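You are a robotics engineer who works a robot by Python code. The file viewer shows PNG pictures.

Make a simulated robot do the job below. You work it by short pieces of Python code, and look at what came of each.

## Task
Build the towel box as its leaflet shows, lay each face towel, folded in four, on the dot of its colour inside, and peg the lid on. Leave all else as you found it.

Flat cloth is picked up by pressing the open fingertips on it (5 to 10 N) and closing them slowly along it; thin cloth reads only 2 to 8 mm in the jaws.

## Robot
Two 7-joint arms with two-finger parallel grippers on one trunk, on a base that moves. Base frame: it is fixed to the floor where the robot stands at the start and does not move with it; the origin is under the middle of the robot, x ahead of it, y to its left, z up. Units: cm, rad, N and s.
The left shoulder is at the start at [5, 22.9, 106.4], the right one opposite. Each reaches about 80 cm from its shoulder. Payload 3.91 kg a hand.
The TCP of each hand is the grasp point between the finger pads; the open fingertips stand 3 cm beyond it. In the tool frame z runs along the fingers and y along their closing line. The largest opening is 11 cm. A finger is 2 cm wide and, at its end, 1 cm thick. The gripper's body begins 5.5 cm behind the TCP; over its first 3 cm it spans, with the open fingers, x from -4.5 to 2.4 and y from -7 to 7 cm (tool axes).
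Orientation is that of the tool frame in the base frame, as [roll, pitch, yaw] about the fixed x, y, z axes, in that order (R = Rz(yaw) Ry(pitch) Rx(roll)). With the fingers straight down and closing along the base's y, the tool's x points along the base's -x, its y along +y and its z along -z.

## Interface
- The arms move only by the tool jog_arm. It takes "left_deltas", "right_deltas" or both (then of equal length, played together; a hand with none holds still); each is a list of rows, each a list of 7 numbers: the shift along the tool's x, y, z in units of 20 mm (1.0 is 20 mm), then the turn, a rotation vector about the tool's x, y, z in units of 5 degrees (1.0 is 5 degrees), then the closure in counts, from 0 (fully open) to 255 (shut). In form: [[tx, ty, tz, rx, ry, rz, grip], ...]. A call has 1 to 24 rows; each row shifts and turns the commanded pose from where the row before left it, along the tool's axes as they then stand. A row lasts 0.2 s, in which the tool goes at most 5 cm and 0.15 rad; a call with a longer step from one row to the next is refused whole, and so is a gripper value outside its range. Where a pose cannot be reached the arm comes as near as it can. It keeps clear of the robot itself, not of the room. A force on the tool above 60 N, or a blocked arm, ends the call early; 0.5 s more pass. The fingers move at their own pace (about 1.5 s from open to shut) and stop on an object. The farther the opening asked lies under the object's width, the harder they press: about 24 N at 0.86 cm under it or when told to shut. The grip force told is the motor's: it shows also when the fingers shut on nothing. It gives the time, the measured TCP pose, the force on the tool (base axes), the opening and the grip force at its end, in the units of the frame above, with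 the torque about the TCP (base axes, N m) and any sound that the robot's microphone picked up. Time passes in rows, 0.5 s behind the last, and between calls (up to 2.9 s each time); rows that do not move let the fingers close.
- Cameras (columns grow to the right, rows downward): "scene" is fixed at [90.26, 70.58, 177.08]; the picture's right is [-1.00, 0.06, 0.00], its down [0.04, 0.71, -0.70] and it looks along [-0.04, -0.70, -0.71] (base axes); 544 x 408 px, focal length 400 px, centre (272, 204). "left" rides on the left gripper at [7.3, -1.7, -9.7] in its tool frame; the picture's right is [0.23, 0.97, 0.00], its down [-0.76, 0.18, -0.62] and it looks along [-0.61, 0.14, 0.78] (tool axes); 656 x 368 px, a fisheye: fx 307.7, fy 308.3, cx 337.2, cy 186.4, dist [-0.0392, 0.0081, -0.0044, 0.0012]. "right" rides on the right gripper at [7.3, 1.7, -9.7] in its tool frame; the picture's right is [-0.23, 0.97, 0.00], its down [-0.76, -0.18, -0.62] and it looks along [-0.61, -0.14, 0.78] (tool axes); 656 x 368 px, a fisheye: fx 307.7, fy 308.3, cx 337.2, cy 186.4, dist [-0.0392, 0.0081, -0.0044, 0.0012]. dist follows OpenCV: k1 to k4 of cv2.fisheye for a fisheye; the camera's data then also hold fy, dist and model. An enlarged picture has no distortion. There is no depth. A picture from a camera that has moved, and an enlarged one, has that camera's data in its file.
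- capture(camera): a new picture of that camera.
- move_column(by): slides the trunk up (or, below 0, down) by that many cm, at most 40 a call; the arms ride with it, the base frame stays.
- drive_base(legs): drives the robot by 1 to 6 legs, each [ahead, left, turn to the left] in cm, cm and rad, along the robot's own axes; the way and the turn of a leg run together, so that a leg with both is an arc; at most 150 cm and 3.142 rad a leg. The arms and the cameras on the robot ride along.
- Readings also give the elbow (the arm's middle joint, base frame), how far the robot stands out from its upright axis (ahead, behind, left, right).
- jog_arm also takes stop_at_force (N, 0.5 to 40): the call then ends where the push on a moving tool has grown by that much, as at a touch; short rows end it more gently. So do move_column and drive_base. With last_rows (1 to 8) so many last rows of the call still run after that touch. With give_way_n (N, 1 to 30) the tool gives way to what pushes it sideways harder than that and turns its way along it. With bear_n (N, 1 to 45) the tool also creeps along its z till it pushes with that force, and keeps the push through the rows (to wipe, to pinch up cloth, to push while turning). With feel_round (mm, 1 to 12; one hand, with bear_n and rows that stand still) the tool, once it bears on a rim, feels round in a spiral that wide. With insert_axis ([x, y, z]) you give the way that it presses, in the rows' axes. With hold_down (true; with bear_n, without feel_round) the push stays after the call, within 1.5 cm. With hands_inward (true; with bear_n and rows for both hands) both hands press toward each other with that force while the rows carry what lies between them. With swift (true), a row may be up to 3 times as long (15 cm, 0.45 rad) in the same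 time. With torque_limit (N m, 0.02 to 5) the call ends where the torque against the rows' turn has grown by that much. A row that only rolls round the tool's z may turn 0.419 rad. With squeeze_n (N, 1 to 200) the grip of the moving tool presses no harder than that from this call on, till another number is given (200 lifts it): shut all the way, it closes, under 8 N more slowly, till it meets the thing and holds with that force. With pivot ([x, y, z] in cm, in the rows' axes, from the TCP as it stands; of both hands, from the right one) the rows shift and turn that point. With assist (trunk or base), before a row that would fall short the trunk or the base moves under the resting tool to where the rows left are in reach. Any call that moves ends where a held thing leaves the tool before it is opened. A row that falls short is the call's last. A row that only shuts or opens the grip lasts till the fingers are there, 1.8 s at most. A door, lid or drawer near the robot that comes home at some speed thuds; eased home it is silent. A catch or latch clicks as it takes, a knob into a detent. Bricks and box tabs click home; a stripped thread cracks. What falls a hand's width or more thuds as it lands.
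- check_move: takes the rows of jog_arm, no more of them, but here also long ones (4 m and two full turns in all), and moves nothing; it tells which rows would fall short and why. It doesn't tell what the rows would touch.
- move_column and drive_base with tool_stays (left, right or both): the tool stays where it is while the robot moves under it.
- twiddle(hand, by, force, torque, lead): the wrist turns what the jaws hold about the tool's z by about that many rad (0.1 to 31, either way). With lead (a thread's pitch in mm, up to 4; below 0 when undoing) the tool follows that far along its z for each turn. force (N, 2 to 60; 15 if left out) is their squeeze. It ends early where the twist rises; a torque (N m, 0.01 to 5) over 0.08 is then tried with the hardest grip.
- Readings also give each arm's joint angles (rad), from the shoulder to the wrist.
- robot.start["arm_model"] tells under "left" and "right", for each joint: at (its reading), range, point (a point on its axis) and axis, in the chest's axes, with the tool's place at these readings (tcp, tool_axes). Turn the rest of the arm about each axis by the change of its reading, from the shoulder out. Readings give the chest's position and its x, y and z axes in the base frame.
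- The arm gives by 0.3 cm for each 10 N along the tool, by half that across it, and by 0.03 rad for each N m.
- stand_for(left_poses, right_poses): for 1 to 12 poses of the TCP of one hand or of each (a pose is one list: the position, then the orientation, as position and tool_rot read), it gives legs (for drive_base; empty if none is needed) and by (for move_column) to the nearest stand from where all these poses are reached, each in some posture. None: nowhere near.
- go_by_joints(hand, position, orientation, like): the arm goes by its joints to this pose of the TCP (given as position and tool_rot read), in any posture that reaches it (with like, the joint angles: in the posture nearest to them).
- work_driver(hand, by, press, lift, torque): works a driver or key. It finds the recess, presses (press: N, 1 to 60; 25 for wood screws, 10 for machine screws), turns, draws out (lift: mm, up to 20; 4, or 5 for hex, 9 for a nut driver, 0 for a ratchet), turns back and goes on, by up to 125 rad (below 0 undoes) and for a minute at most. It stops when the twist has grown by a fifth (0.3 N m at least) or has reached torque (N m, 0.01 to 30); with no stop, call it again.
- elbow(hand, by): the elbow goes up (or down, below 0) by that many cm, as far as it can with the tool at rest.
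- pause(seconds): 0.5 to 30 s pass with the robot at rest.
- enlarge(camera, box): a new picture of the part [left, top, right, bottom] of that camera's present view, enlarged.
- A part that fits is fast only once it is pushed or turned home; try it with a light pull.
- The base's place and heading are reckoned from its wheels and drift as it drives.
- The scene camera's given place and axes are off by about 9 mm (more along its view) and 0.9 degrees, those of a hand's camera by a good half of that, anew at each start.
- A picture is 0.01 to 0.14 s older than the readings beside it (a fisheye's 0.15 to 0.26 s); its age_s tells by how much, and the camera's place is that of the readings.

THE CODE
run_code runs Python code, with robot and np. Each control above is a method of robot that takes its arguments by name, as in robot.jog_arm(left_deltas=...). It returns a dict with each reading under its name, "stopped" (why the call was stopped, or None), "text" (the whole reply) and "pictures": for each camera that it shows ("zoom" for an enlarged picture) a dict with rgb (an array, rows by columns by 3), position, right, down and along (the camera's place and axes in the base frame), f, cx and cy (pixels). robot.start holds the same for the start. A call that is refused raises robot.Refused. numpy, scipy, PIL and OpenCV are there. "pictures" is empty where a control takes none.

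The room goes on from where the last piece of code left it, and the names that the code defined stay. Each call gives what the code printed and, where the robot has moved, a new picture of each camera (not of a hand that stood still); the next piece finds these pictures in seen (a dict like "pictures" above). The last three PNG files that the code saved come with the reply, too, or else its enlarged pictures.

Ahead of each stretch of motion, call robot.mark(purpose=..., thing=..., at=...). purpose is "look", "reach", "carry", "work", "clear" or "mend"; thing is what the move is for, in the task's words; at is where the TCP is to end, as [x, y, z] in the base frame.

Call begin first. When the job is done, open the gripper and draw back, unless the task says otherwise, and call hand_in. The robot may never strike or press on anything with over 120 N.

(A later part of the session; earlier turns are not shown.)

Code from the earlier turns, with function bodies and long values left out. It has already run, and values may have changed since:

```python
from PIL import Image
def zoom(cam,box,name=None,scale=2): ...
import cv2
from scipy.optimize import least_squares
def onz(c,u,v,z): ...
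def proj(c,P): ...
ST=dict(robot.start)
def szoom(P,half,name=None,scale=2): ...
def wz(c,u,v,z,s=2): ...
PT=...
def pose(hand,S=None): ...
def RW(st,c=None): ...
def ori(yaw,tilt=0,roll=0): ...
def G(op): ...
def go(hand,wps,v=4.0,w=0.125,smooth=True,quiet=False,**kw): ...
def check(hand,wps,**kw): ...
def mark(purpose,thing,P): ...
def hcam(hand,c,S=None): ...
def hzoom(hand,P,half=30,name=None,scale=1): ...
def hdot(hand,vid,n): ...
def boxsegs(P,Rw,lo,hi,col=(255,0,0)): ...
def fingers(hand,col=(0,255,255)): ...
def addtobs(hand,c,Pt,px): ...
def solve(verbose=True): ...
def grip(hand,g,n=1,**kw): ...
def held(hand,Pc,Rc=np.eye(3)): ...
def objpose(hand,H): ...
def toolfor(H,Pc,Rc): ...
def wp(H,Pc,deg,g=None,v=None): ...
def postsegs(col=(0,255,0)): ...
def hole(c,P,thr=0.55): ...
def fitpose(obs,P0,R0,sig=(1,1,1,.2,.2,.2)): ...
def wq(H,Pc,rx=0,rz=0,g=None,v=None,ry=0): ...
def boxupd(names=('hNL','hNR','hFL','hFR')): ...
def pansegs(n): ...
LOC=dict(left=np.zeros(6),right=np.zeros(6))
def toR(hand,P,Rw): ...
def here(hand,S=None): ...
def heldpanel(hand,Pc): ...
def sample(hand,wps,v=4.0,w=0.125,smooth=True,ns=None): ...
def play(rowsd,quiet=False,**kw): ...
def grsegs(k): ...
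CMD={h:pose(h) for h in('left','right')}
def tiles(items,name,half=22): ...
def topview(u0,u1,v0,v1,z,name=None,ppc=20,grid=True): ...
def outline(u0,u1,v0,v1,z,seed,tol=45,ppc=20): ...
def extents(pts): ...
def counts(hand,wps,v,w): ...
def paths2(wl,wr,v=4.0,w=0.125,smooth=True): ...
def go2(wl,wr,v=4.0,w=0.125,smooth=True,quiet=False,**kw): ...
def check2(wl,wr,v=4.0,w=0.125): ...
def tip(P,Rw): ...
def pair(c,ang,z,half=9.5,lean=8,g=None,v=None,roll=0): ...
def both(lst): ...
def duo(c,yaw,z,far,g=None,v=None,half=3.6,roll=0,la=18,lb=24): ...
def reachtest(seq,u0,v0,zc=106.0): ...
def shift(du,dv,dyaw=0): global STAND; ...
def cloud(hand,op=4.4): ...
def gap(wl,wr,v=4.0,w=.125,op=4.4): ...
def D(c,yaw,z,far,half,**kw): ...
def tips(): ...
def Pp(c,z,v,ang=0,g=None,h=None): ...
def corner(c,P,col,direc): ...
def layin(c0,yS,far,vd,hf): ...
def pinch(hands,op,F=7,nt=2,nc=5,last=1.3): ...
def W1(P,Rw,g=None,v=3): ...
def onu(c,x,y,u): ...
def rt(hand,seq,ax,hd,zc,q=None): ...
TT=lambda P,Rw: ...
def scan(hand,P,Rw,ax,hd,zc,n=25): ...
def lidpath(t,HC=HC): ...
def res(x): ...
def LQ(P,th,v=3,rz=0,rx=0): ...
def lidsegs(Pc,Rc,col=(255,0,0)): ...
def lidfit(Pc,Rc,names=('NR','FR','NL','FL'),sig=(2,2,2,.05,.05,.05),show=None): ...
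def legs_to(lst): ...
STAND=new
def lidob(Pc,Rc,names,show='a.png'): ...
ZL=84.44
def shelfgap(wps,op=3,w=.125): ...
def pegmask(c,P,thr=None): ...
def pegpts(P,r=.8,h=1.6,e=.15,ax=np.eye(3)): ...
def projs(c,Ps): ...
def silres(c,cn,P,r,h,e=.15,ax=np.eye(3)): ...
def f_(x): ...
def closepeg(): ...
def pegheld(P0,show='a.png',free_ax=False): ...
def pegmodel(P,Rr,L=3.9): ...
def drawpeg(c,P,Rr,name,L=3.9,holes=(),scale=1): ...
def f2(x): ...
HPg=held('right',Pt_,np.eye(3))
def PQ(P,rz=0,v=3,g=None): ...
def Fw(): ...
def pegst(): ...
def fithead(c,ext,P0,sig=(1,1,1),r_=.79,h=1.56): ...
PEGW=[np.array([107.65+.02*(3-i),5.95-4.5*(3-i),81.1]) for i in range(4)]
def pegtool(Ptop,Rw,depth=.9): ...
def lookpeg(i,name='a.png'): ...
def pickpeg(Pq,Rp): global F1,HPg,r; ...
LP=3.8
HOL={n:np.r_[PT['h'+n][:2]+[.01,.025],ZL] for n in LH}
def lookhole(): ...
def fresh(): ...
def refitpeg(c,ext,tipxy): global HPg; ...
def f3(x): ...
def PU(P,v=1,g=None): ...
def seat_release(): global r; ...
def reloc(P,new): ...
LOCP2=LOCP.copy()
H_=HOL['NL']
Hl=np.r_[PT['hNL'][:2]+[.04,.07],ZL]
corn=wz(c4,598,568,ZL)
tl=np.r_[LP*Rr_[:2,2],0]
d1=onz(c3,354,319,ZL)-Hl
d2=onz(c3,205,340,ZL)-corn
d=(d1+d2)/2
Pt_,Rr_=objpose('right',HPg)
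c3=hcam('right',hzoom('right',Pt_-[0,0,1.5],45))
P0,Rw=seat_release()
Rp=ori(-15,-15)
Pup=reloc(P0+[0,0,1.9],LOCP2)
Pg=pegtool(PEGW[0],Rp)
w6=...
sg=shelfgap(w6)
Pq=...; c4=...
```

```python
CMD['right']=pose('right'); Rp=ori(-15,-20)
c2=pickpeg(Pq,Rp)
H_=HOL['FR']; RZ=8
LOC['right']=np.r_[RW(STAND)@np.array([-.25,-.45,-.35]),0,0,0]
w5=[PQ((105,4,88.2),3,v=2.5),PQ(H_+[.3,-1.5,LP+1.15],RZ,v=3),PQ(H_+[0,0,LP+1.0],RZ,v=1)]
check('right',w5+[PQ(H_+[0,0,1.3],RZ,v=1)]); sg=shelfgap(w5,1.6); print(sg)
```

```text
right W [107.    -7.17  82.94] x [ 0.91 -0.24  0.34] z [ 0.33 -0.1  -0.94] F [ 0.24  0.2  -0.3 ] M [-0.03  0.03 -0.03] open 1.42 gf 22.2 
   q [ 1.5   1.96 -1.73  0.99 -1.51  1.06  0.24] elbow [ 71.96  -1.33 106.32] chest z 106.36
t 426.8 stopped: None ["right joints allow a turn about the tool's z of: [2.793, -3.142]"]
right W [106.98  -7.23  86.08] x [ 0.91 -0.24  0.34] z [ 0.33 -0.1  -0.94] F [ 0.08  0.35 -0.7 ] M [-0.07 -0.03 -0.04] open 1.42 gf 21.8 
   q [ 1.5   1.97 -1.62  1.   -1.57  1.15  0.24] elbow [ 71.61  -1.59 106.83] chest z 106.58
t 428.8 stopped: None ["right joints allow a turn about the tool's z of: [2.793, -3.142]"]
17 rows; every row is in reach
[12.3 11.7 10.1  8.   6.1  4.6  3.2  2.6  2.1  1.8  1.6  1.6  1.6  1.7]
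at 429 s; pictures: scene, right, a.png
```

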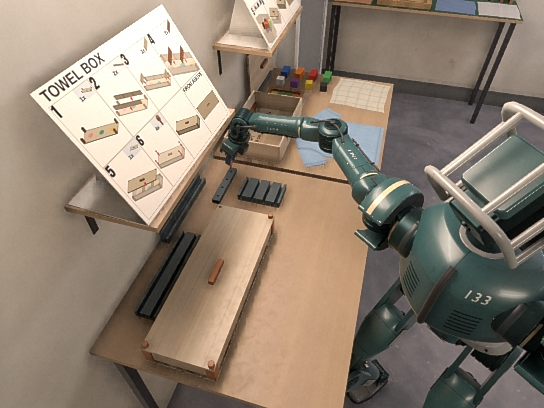

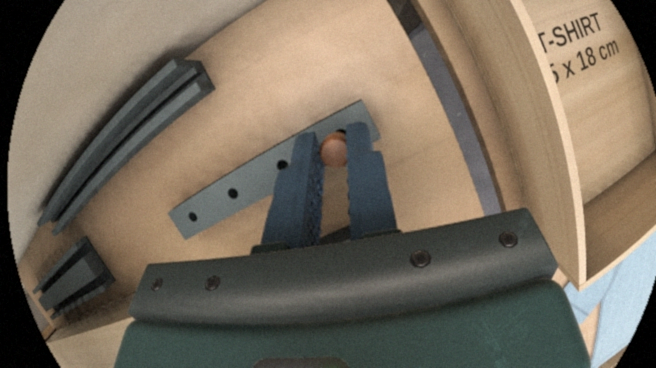

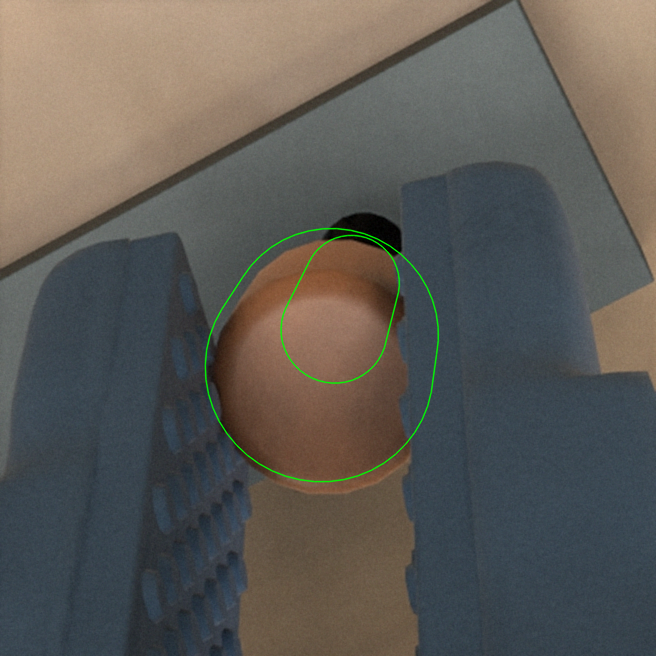

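```python
mark('carry','peg',w5[-1][0])
r=go('right',w5); print(fresh())
Pt_,Rr_,c3,c4=lookhole(); Image.fromarray(c3['rgb']).resize((1312,1312),Image.LANCZOS).save('c.png')
```

```text
right W [101.75  15.52  91.1 ] x [ 0.93 -0.12  0.34] z [ 0.33 -0.05 -0.94] F [ 0.32  0.01 -0.8 ] M [-0.01 -0.   -0.02] open 1.42 gf 21.7 
   q [ 1.38  1.97 -1.35  1.74 -1.76  1.38  0.87] elbow [ 71.93  -1.23 108.34] chest z 106.39
t 431.8 stopped: None ["right joints allow a turn about the tool's z of: [2.094, -3.84]"]
[0.02 0.07 0.05]
peg [0.02 0.05 4.9 ] [-0.    0.02  7.85]
at 432 s; pictures: scene, right, a.png, b.png, c.png
```

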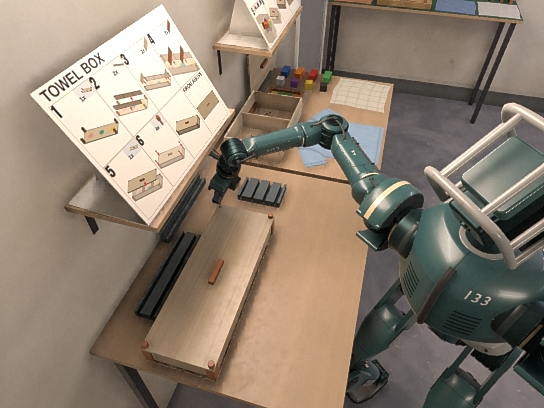

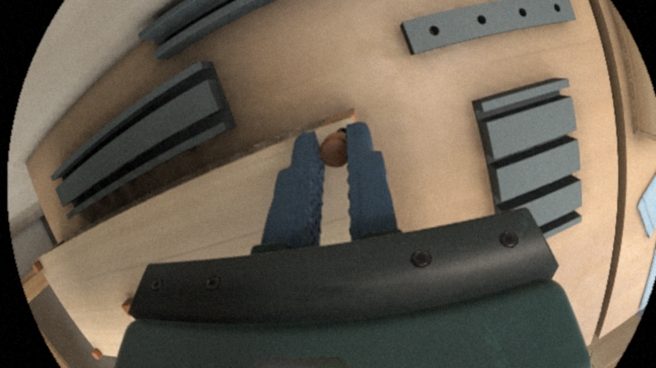

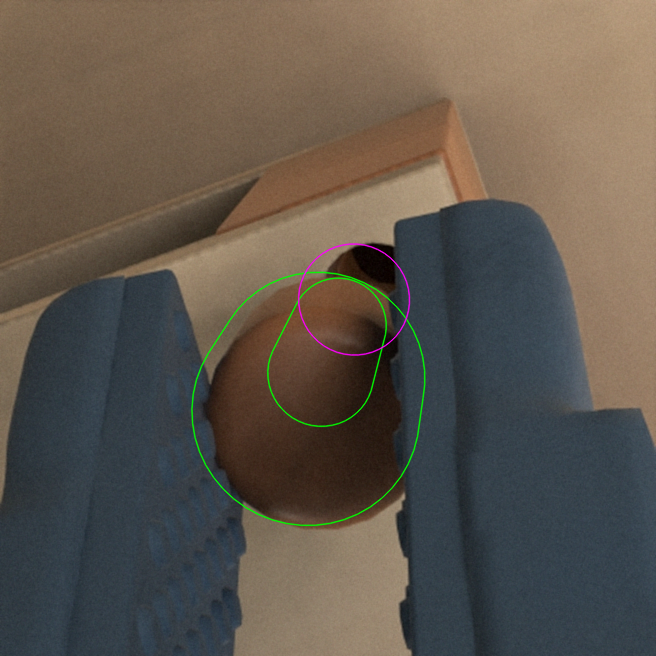

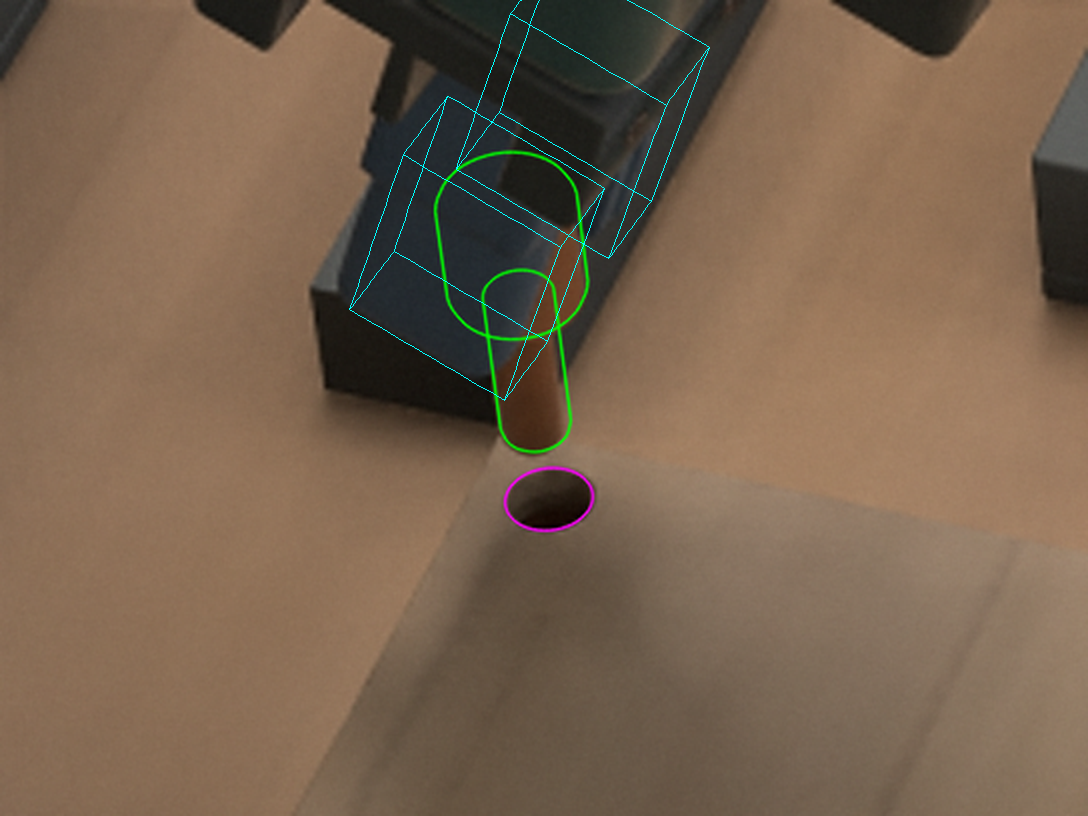

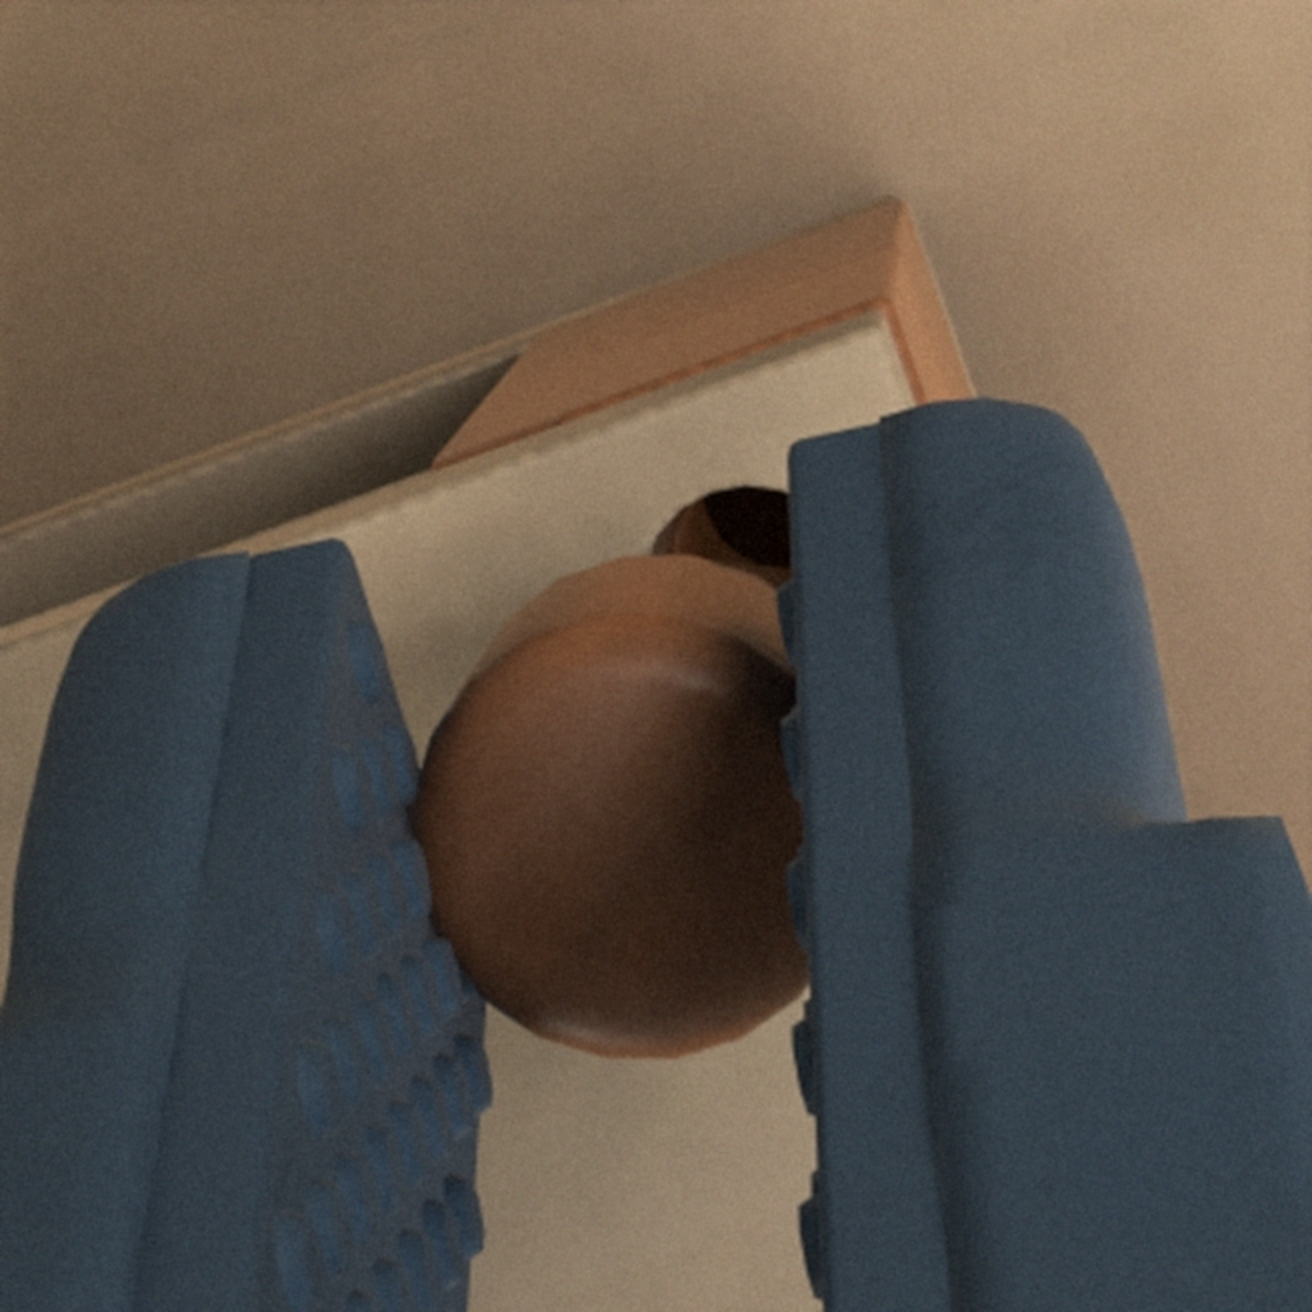

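```python
refitpeg(c3,(555/2,1058/2,417/2),None)
Pt_,Rr_=objpose('right',HPg)
Hl,ax=hole(c4,H_); Hl=wz(c4,548.5,500,ZL); print(Hl-PT['hFR'])
def f3(d):
    a=(proj(c3,Hl-d)-np.array([756,597])/2)/111; a2=(proj(c3,Hl+[.94,-.9,0]-d)-np.array([876,322])/2)/111
    s_=projs(c4,pegmodel(Pt_+d,Rr_,LP)[1])*2; j=s_[:,1].argmax(); b=np.array([s_[-48:,0].mean()-531,s_[j,1]-452])/88
    return np.r_[a/.03,a2/.04,b/[.03,.05]]
s=least_squares(f3,np.zeros(3)); print(s.x,s.fun.round(1))
LOC['right'][:3]+=RW(STAND)@s.x; CMD['right']=pose('right')
H_=np.r_[(PT['hFR'][:2]*.6+Hl[:2]*.4),ZL]; print('peg-hole',objpose('right',HPg)[0]-H_)
F1=Fw()
mark('work','peg',PU(H_+[0,0,1.4])[0])
r=go('right',[PU(H_+[0,0,LP+.3],.3),PU(H_+[0,0,.8],.35)],stop_at_force=4)
fresh(); pegst()
Pt_,Rr_=objpose('right',HPg)
c3=hcam('right',hzoom('right',Pt_-[0,0,1.5],45)); drawpeg(c3,Pt_,Rr_,'a.png',1.6)
c4=szoom(H_+[0,0,1],2.6,'b.png')
```

```text
peg in hand [-0.07 -0.1 ] [0.1 0.2] [-0.6  0.6 -0.   0.1  0.5]
[0.01 0.04 0.64]
[0.07 0.22 0.13] [ 0.2 -0.2  0.3  0.7  0.6 -0.2]
peg-hole [0.03 0.18 5.03]
right W [101.81  15.59  87.82] x [ 0.93 -0.12  0.34] z [ 0.33 -0.05 -0.94] F [ 0.4   0.37 -0.1 ] M [-0.02  0.   -0.01] open 1.42 gf 21.8 
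   q [ 1.35  1.97 -1.44  1.75 -1.77  1.26  0.9 ] elbow [ 71.92  -1.26 108.43] chest z 106.39
t 435.2 stopped: stopped in row 14 (right hand): the force on the tool changed by as much as was asked; the commanded pose now lies on the row's line, as far along as the tool got ["right joints allow a turn about the tool's z of: [2.094, -3.84]", "stopped in row 14 (right hand): the force on the tool changed by as much as was asked; the commanded pose now lies on the row's line, as far along as the tool got"]
peg top - hole [-0.01  0.03  1.6 ] dF [0.1 0.4 0.7] []
at 435 s; pictures: scene, right, a.png, b.png
```

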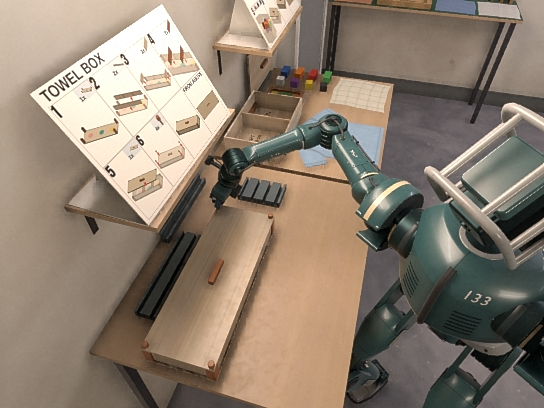

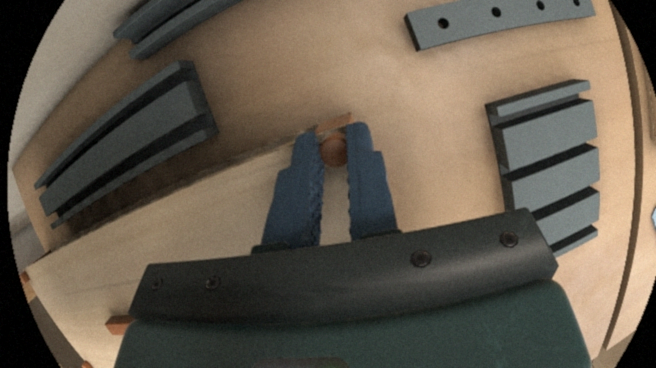

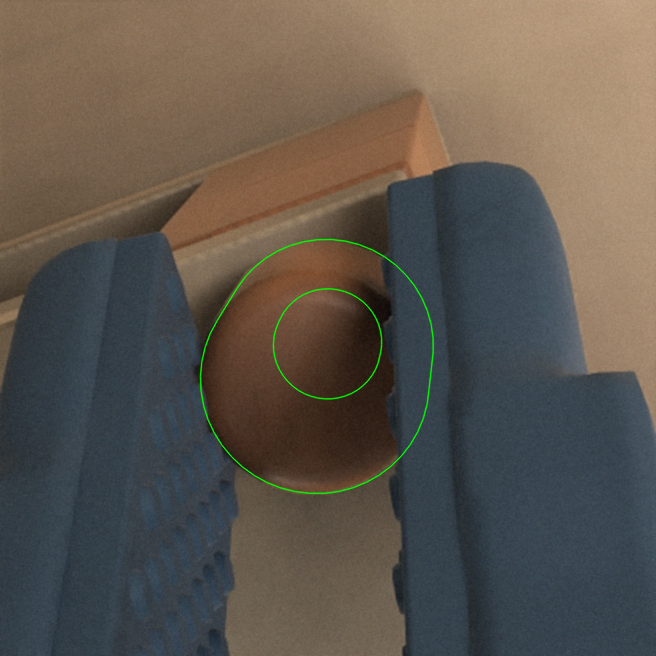

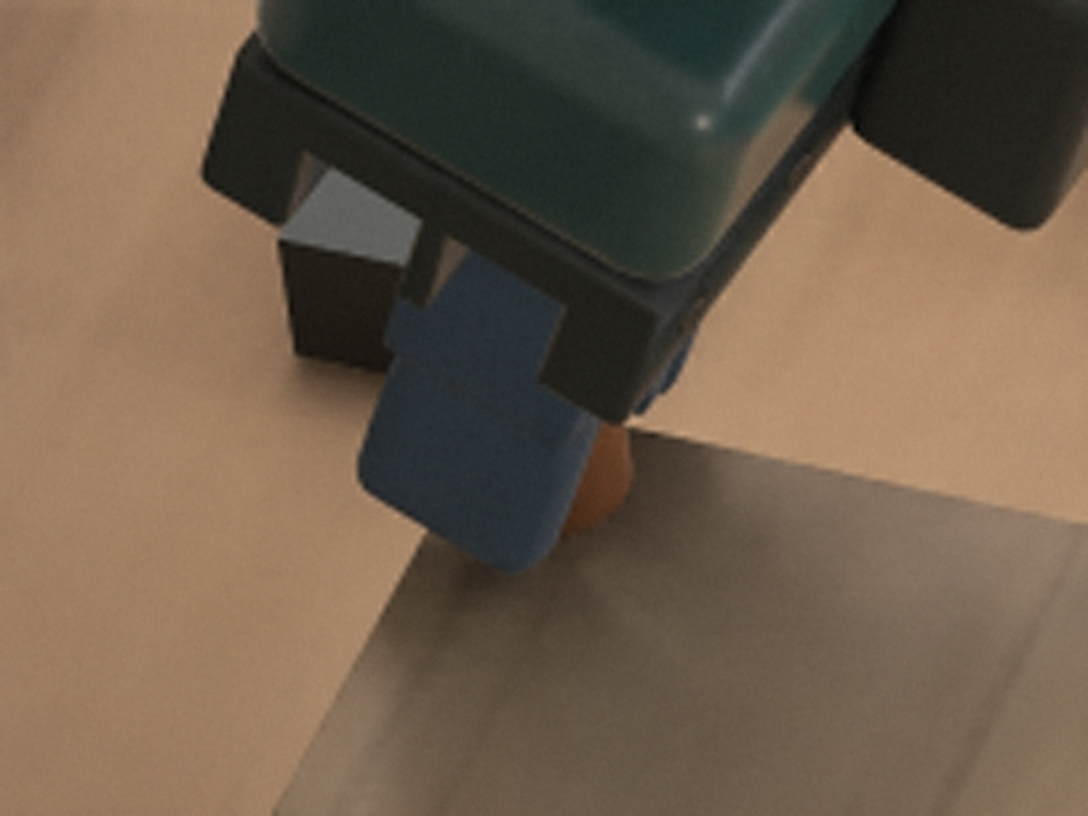

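```python
P0,Rw=seat_release()
Rf_=ori(25,-10)
w7=[(P0+[0,0,1.9],Rw,None,1.1),(tip((92,20,88.3),ori(2,-18)),ori(2,-18),G(6),3),(tip((80,33,92),ori(15,-12)),ori(15,-12),G(9),3.5),(tip((73,46,94),Rf_),Rf_,0,3.5)]
rr=check('right',w7); sg=shelfgap(w7,6); print(sg)
if sg.min()>2 and 'every row' in rr['text']:
    mark('clear','towel box',w7[-1][0])
    r=go('right',w7)
    ims=[]
    for n in('FL','FR','NL','NR'):
        c4=szoom(HOL[n]+[0,0,.6],2.6); ims.append(drawpeg(c4,HOL[n]+[0,0,1.45],np.eye(3),'a.png',1.5))
    Image.fromarray(np.vstack([np.hstack(ims[:2]),np.hstack(ims[2:])])).save('a.png')
    c=szoom((94,40,82),25,'b.png')
```

```text
seat [-0.01  0.07  0.05] [-0.6 -0.7  6.3]
19 rows; every row is in reach
[ 5.   4.8  4.   3.2  3.2  4.8  7.   9.  10.3 10.5 10.7 11.2 11.9 12.8 13.7 14.6 15.5 16.5 17.3 17.6]
right W [72.49 45.63 97.04] x [0.89 0.42 0.17] z [ 0.16  0.07 -0.98] F [ 0.17 -0.15 -0.5 ] M [0.03 0.   0.  ] open 10.99 gf 0.1 
   q [ 1.59  1.11 -1.17  2.33 -1.45  1.89  1.7 ] elbow [ 84.94  20.36 106.82] chest z 106.19
t 440.8 stopped: None ["right joints allow a turn about the tool's z of: [1.222, -4.712]"]
at 441 s; pictures: scene, right, a.png, b.png
```

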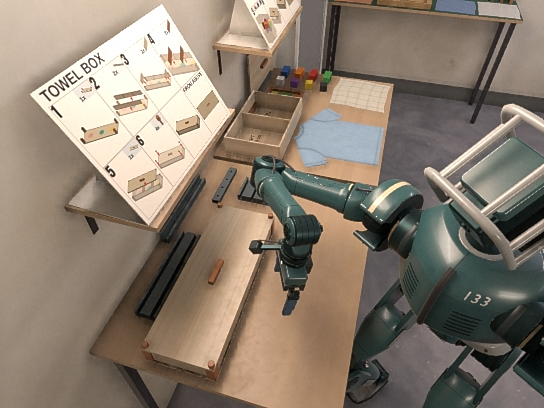

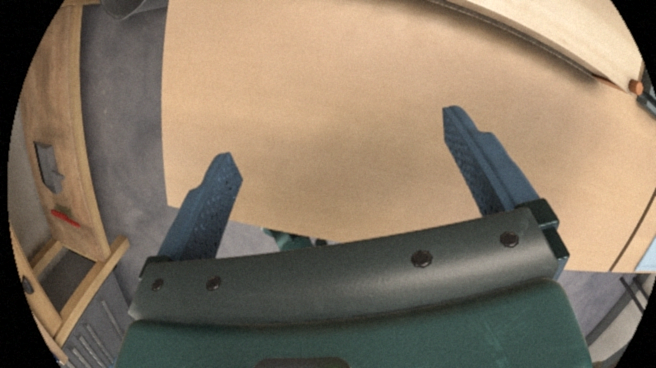

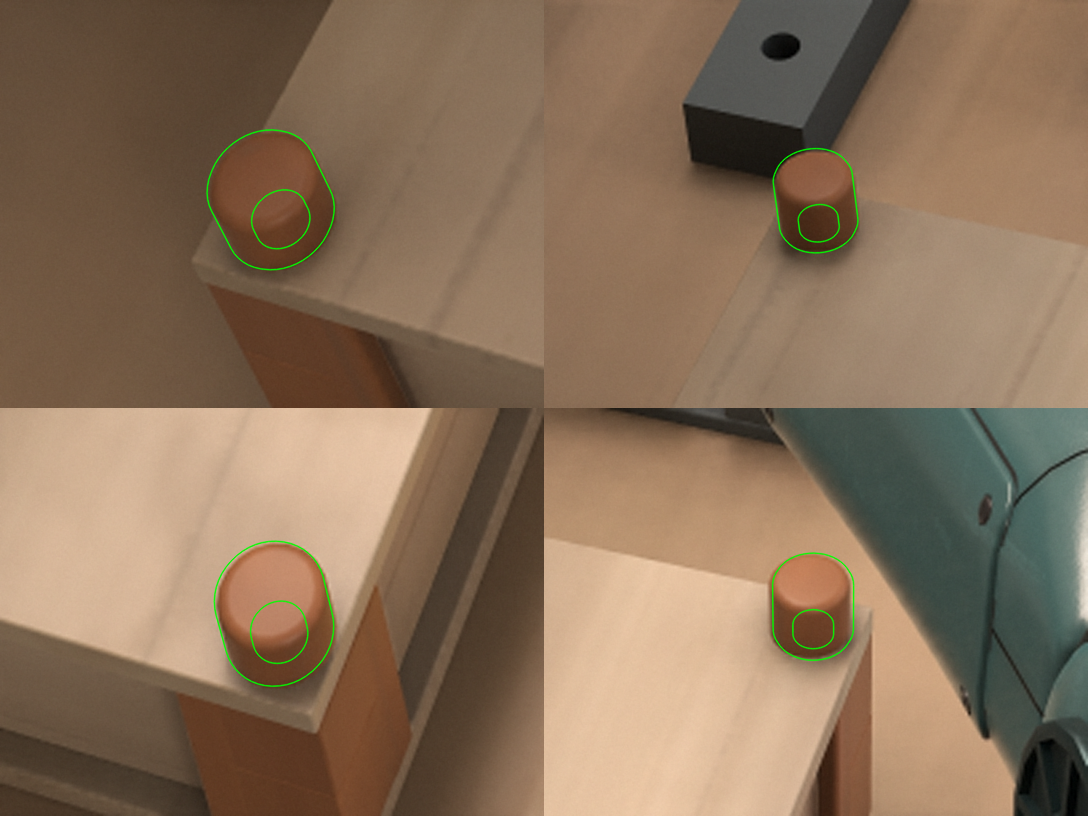

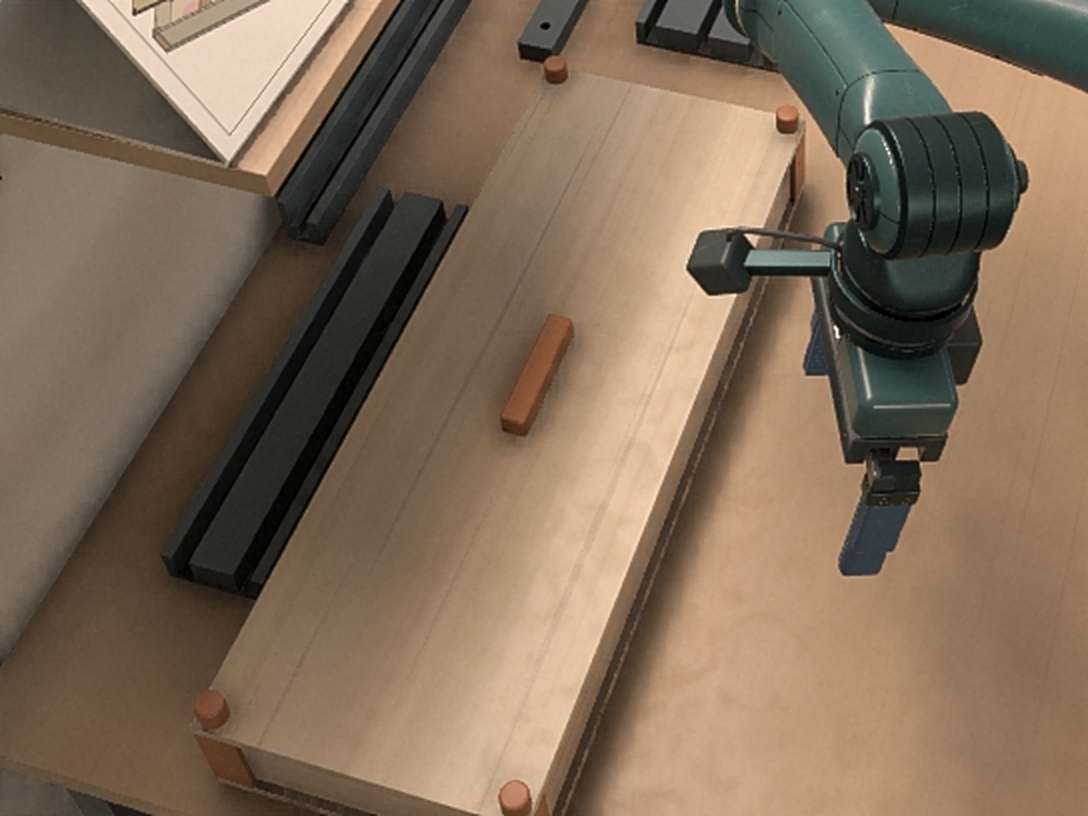

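```python
mark('clear','towel box',here('left')[0])
r=play({'left':[[0,0,0,0,0,0,0]]},quiet=True); print(ST['left_opening'],ST['right_opening'])
a=robot.start['pictures']['scene']['rgb']; b=robot.capture(camera='scene')['pictures']['scene']['rgb']
d=np.abs(cv2.GaussianBlur(a,(0,0),1).astype(int)-cv2.GaussianBlur(b,(0,0),1).astype(int)).max(2)
Image.fromarray(np.hstack([a,b,np.dstack([np.clip(d*4,0,255).astype(np.uint8)]*3)])).save('a.png')
z=zoom('scene',[20,0,240,230],'b.png',2)
```

```text
10.99 10.99
at 442 s; pictures: scene, left, a.png, b.png
```

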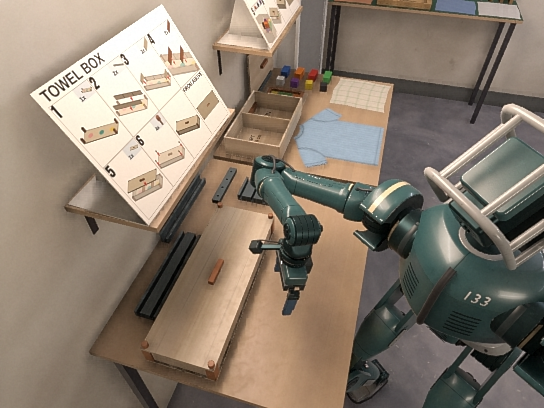

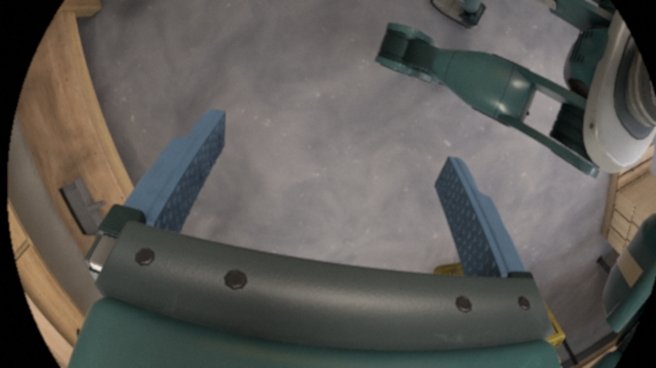

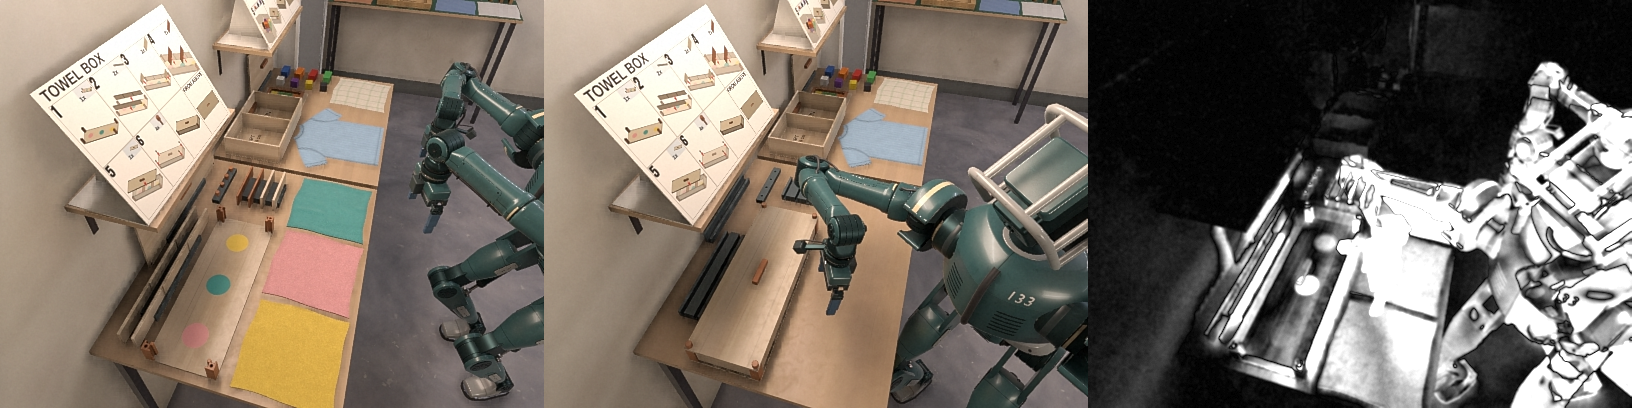

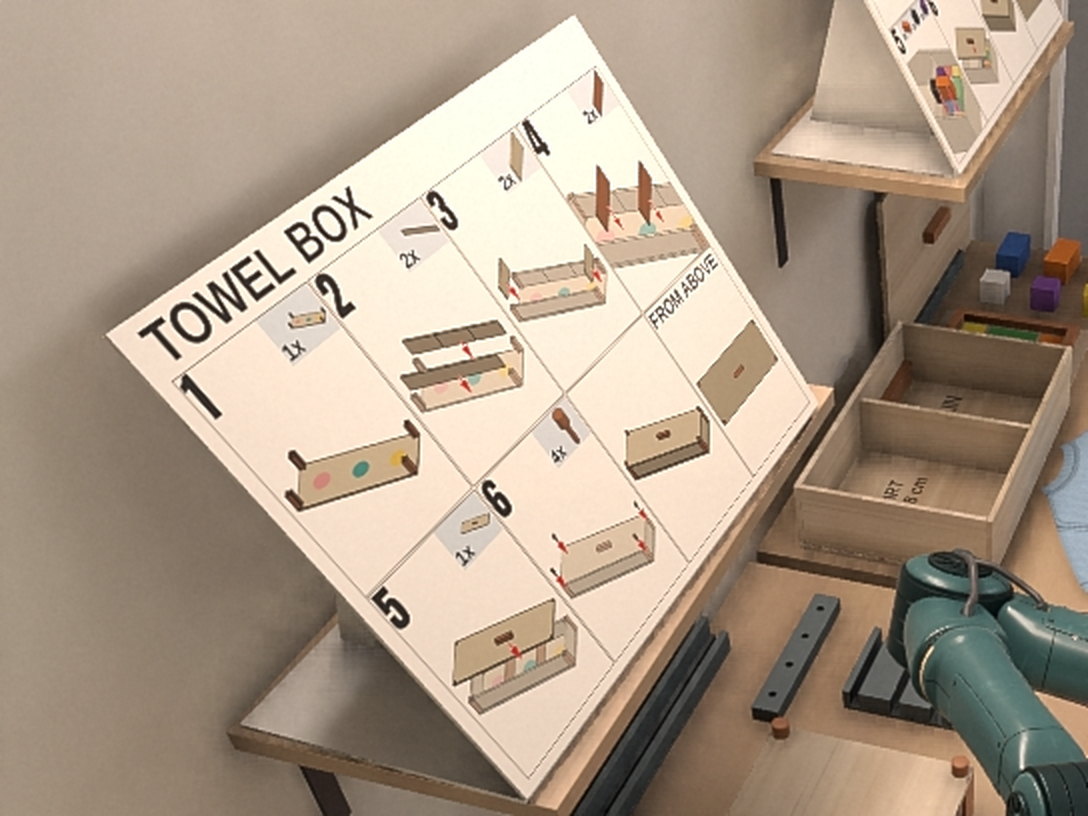

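Request:
hand_in()

```text
Handed in.
```

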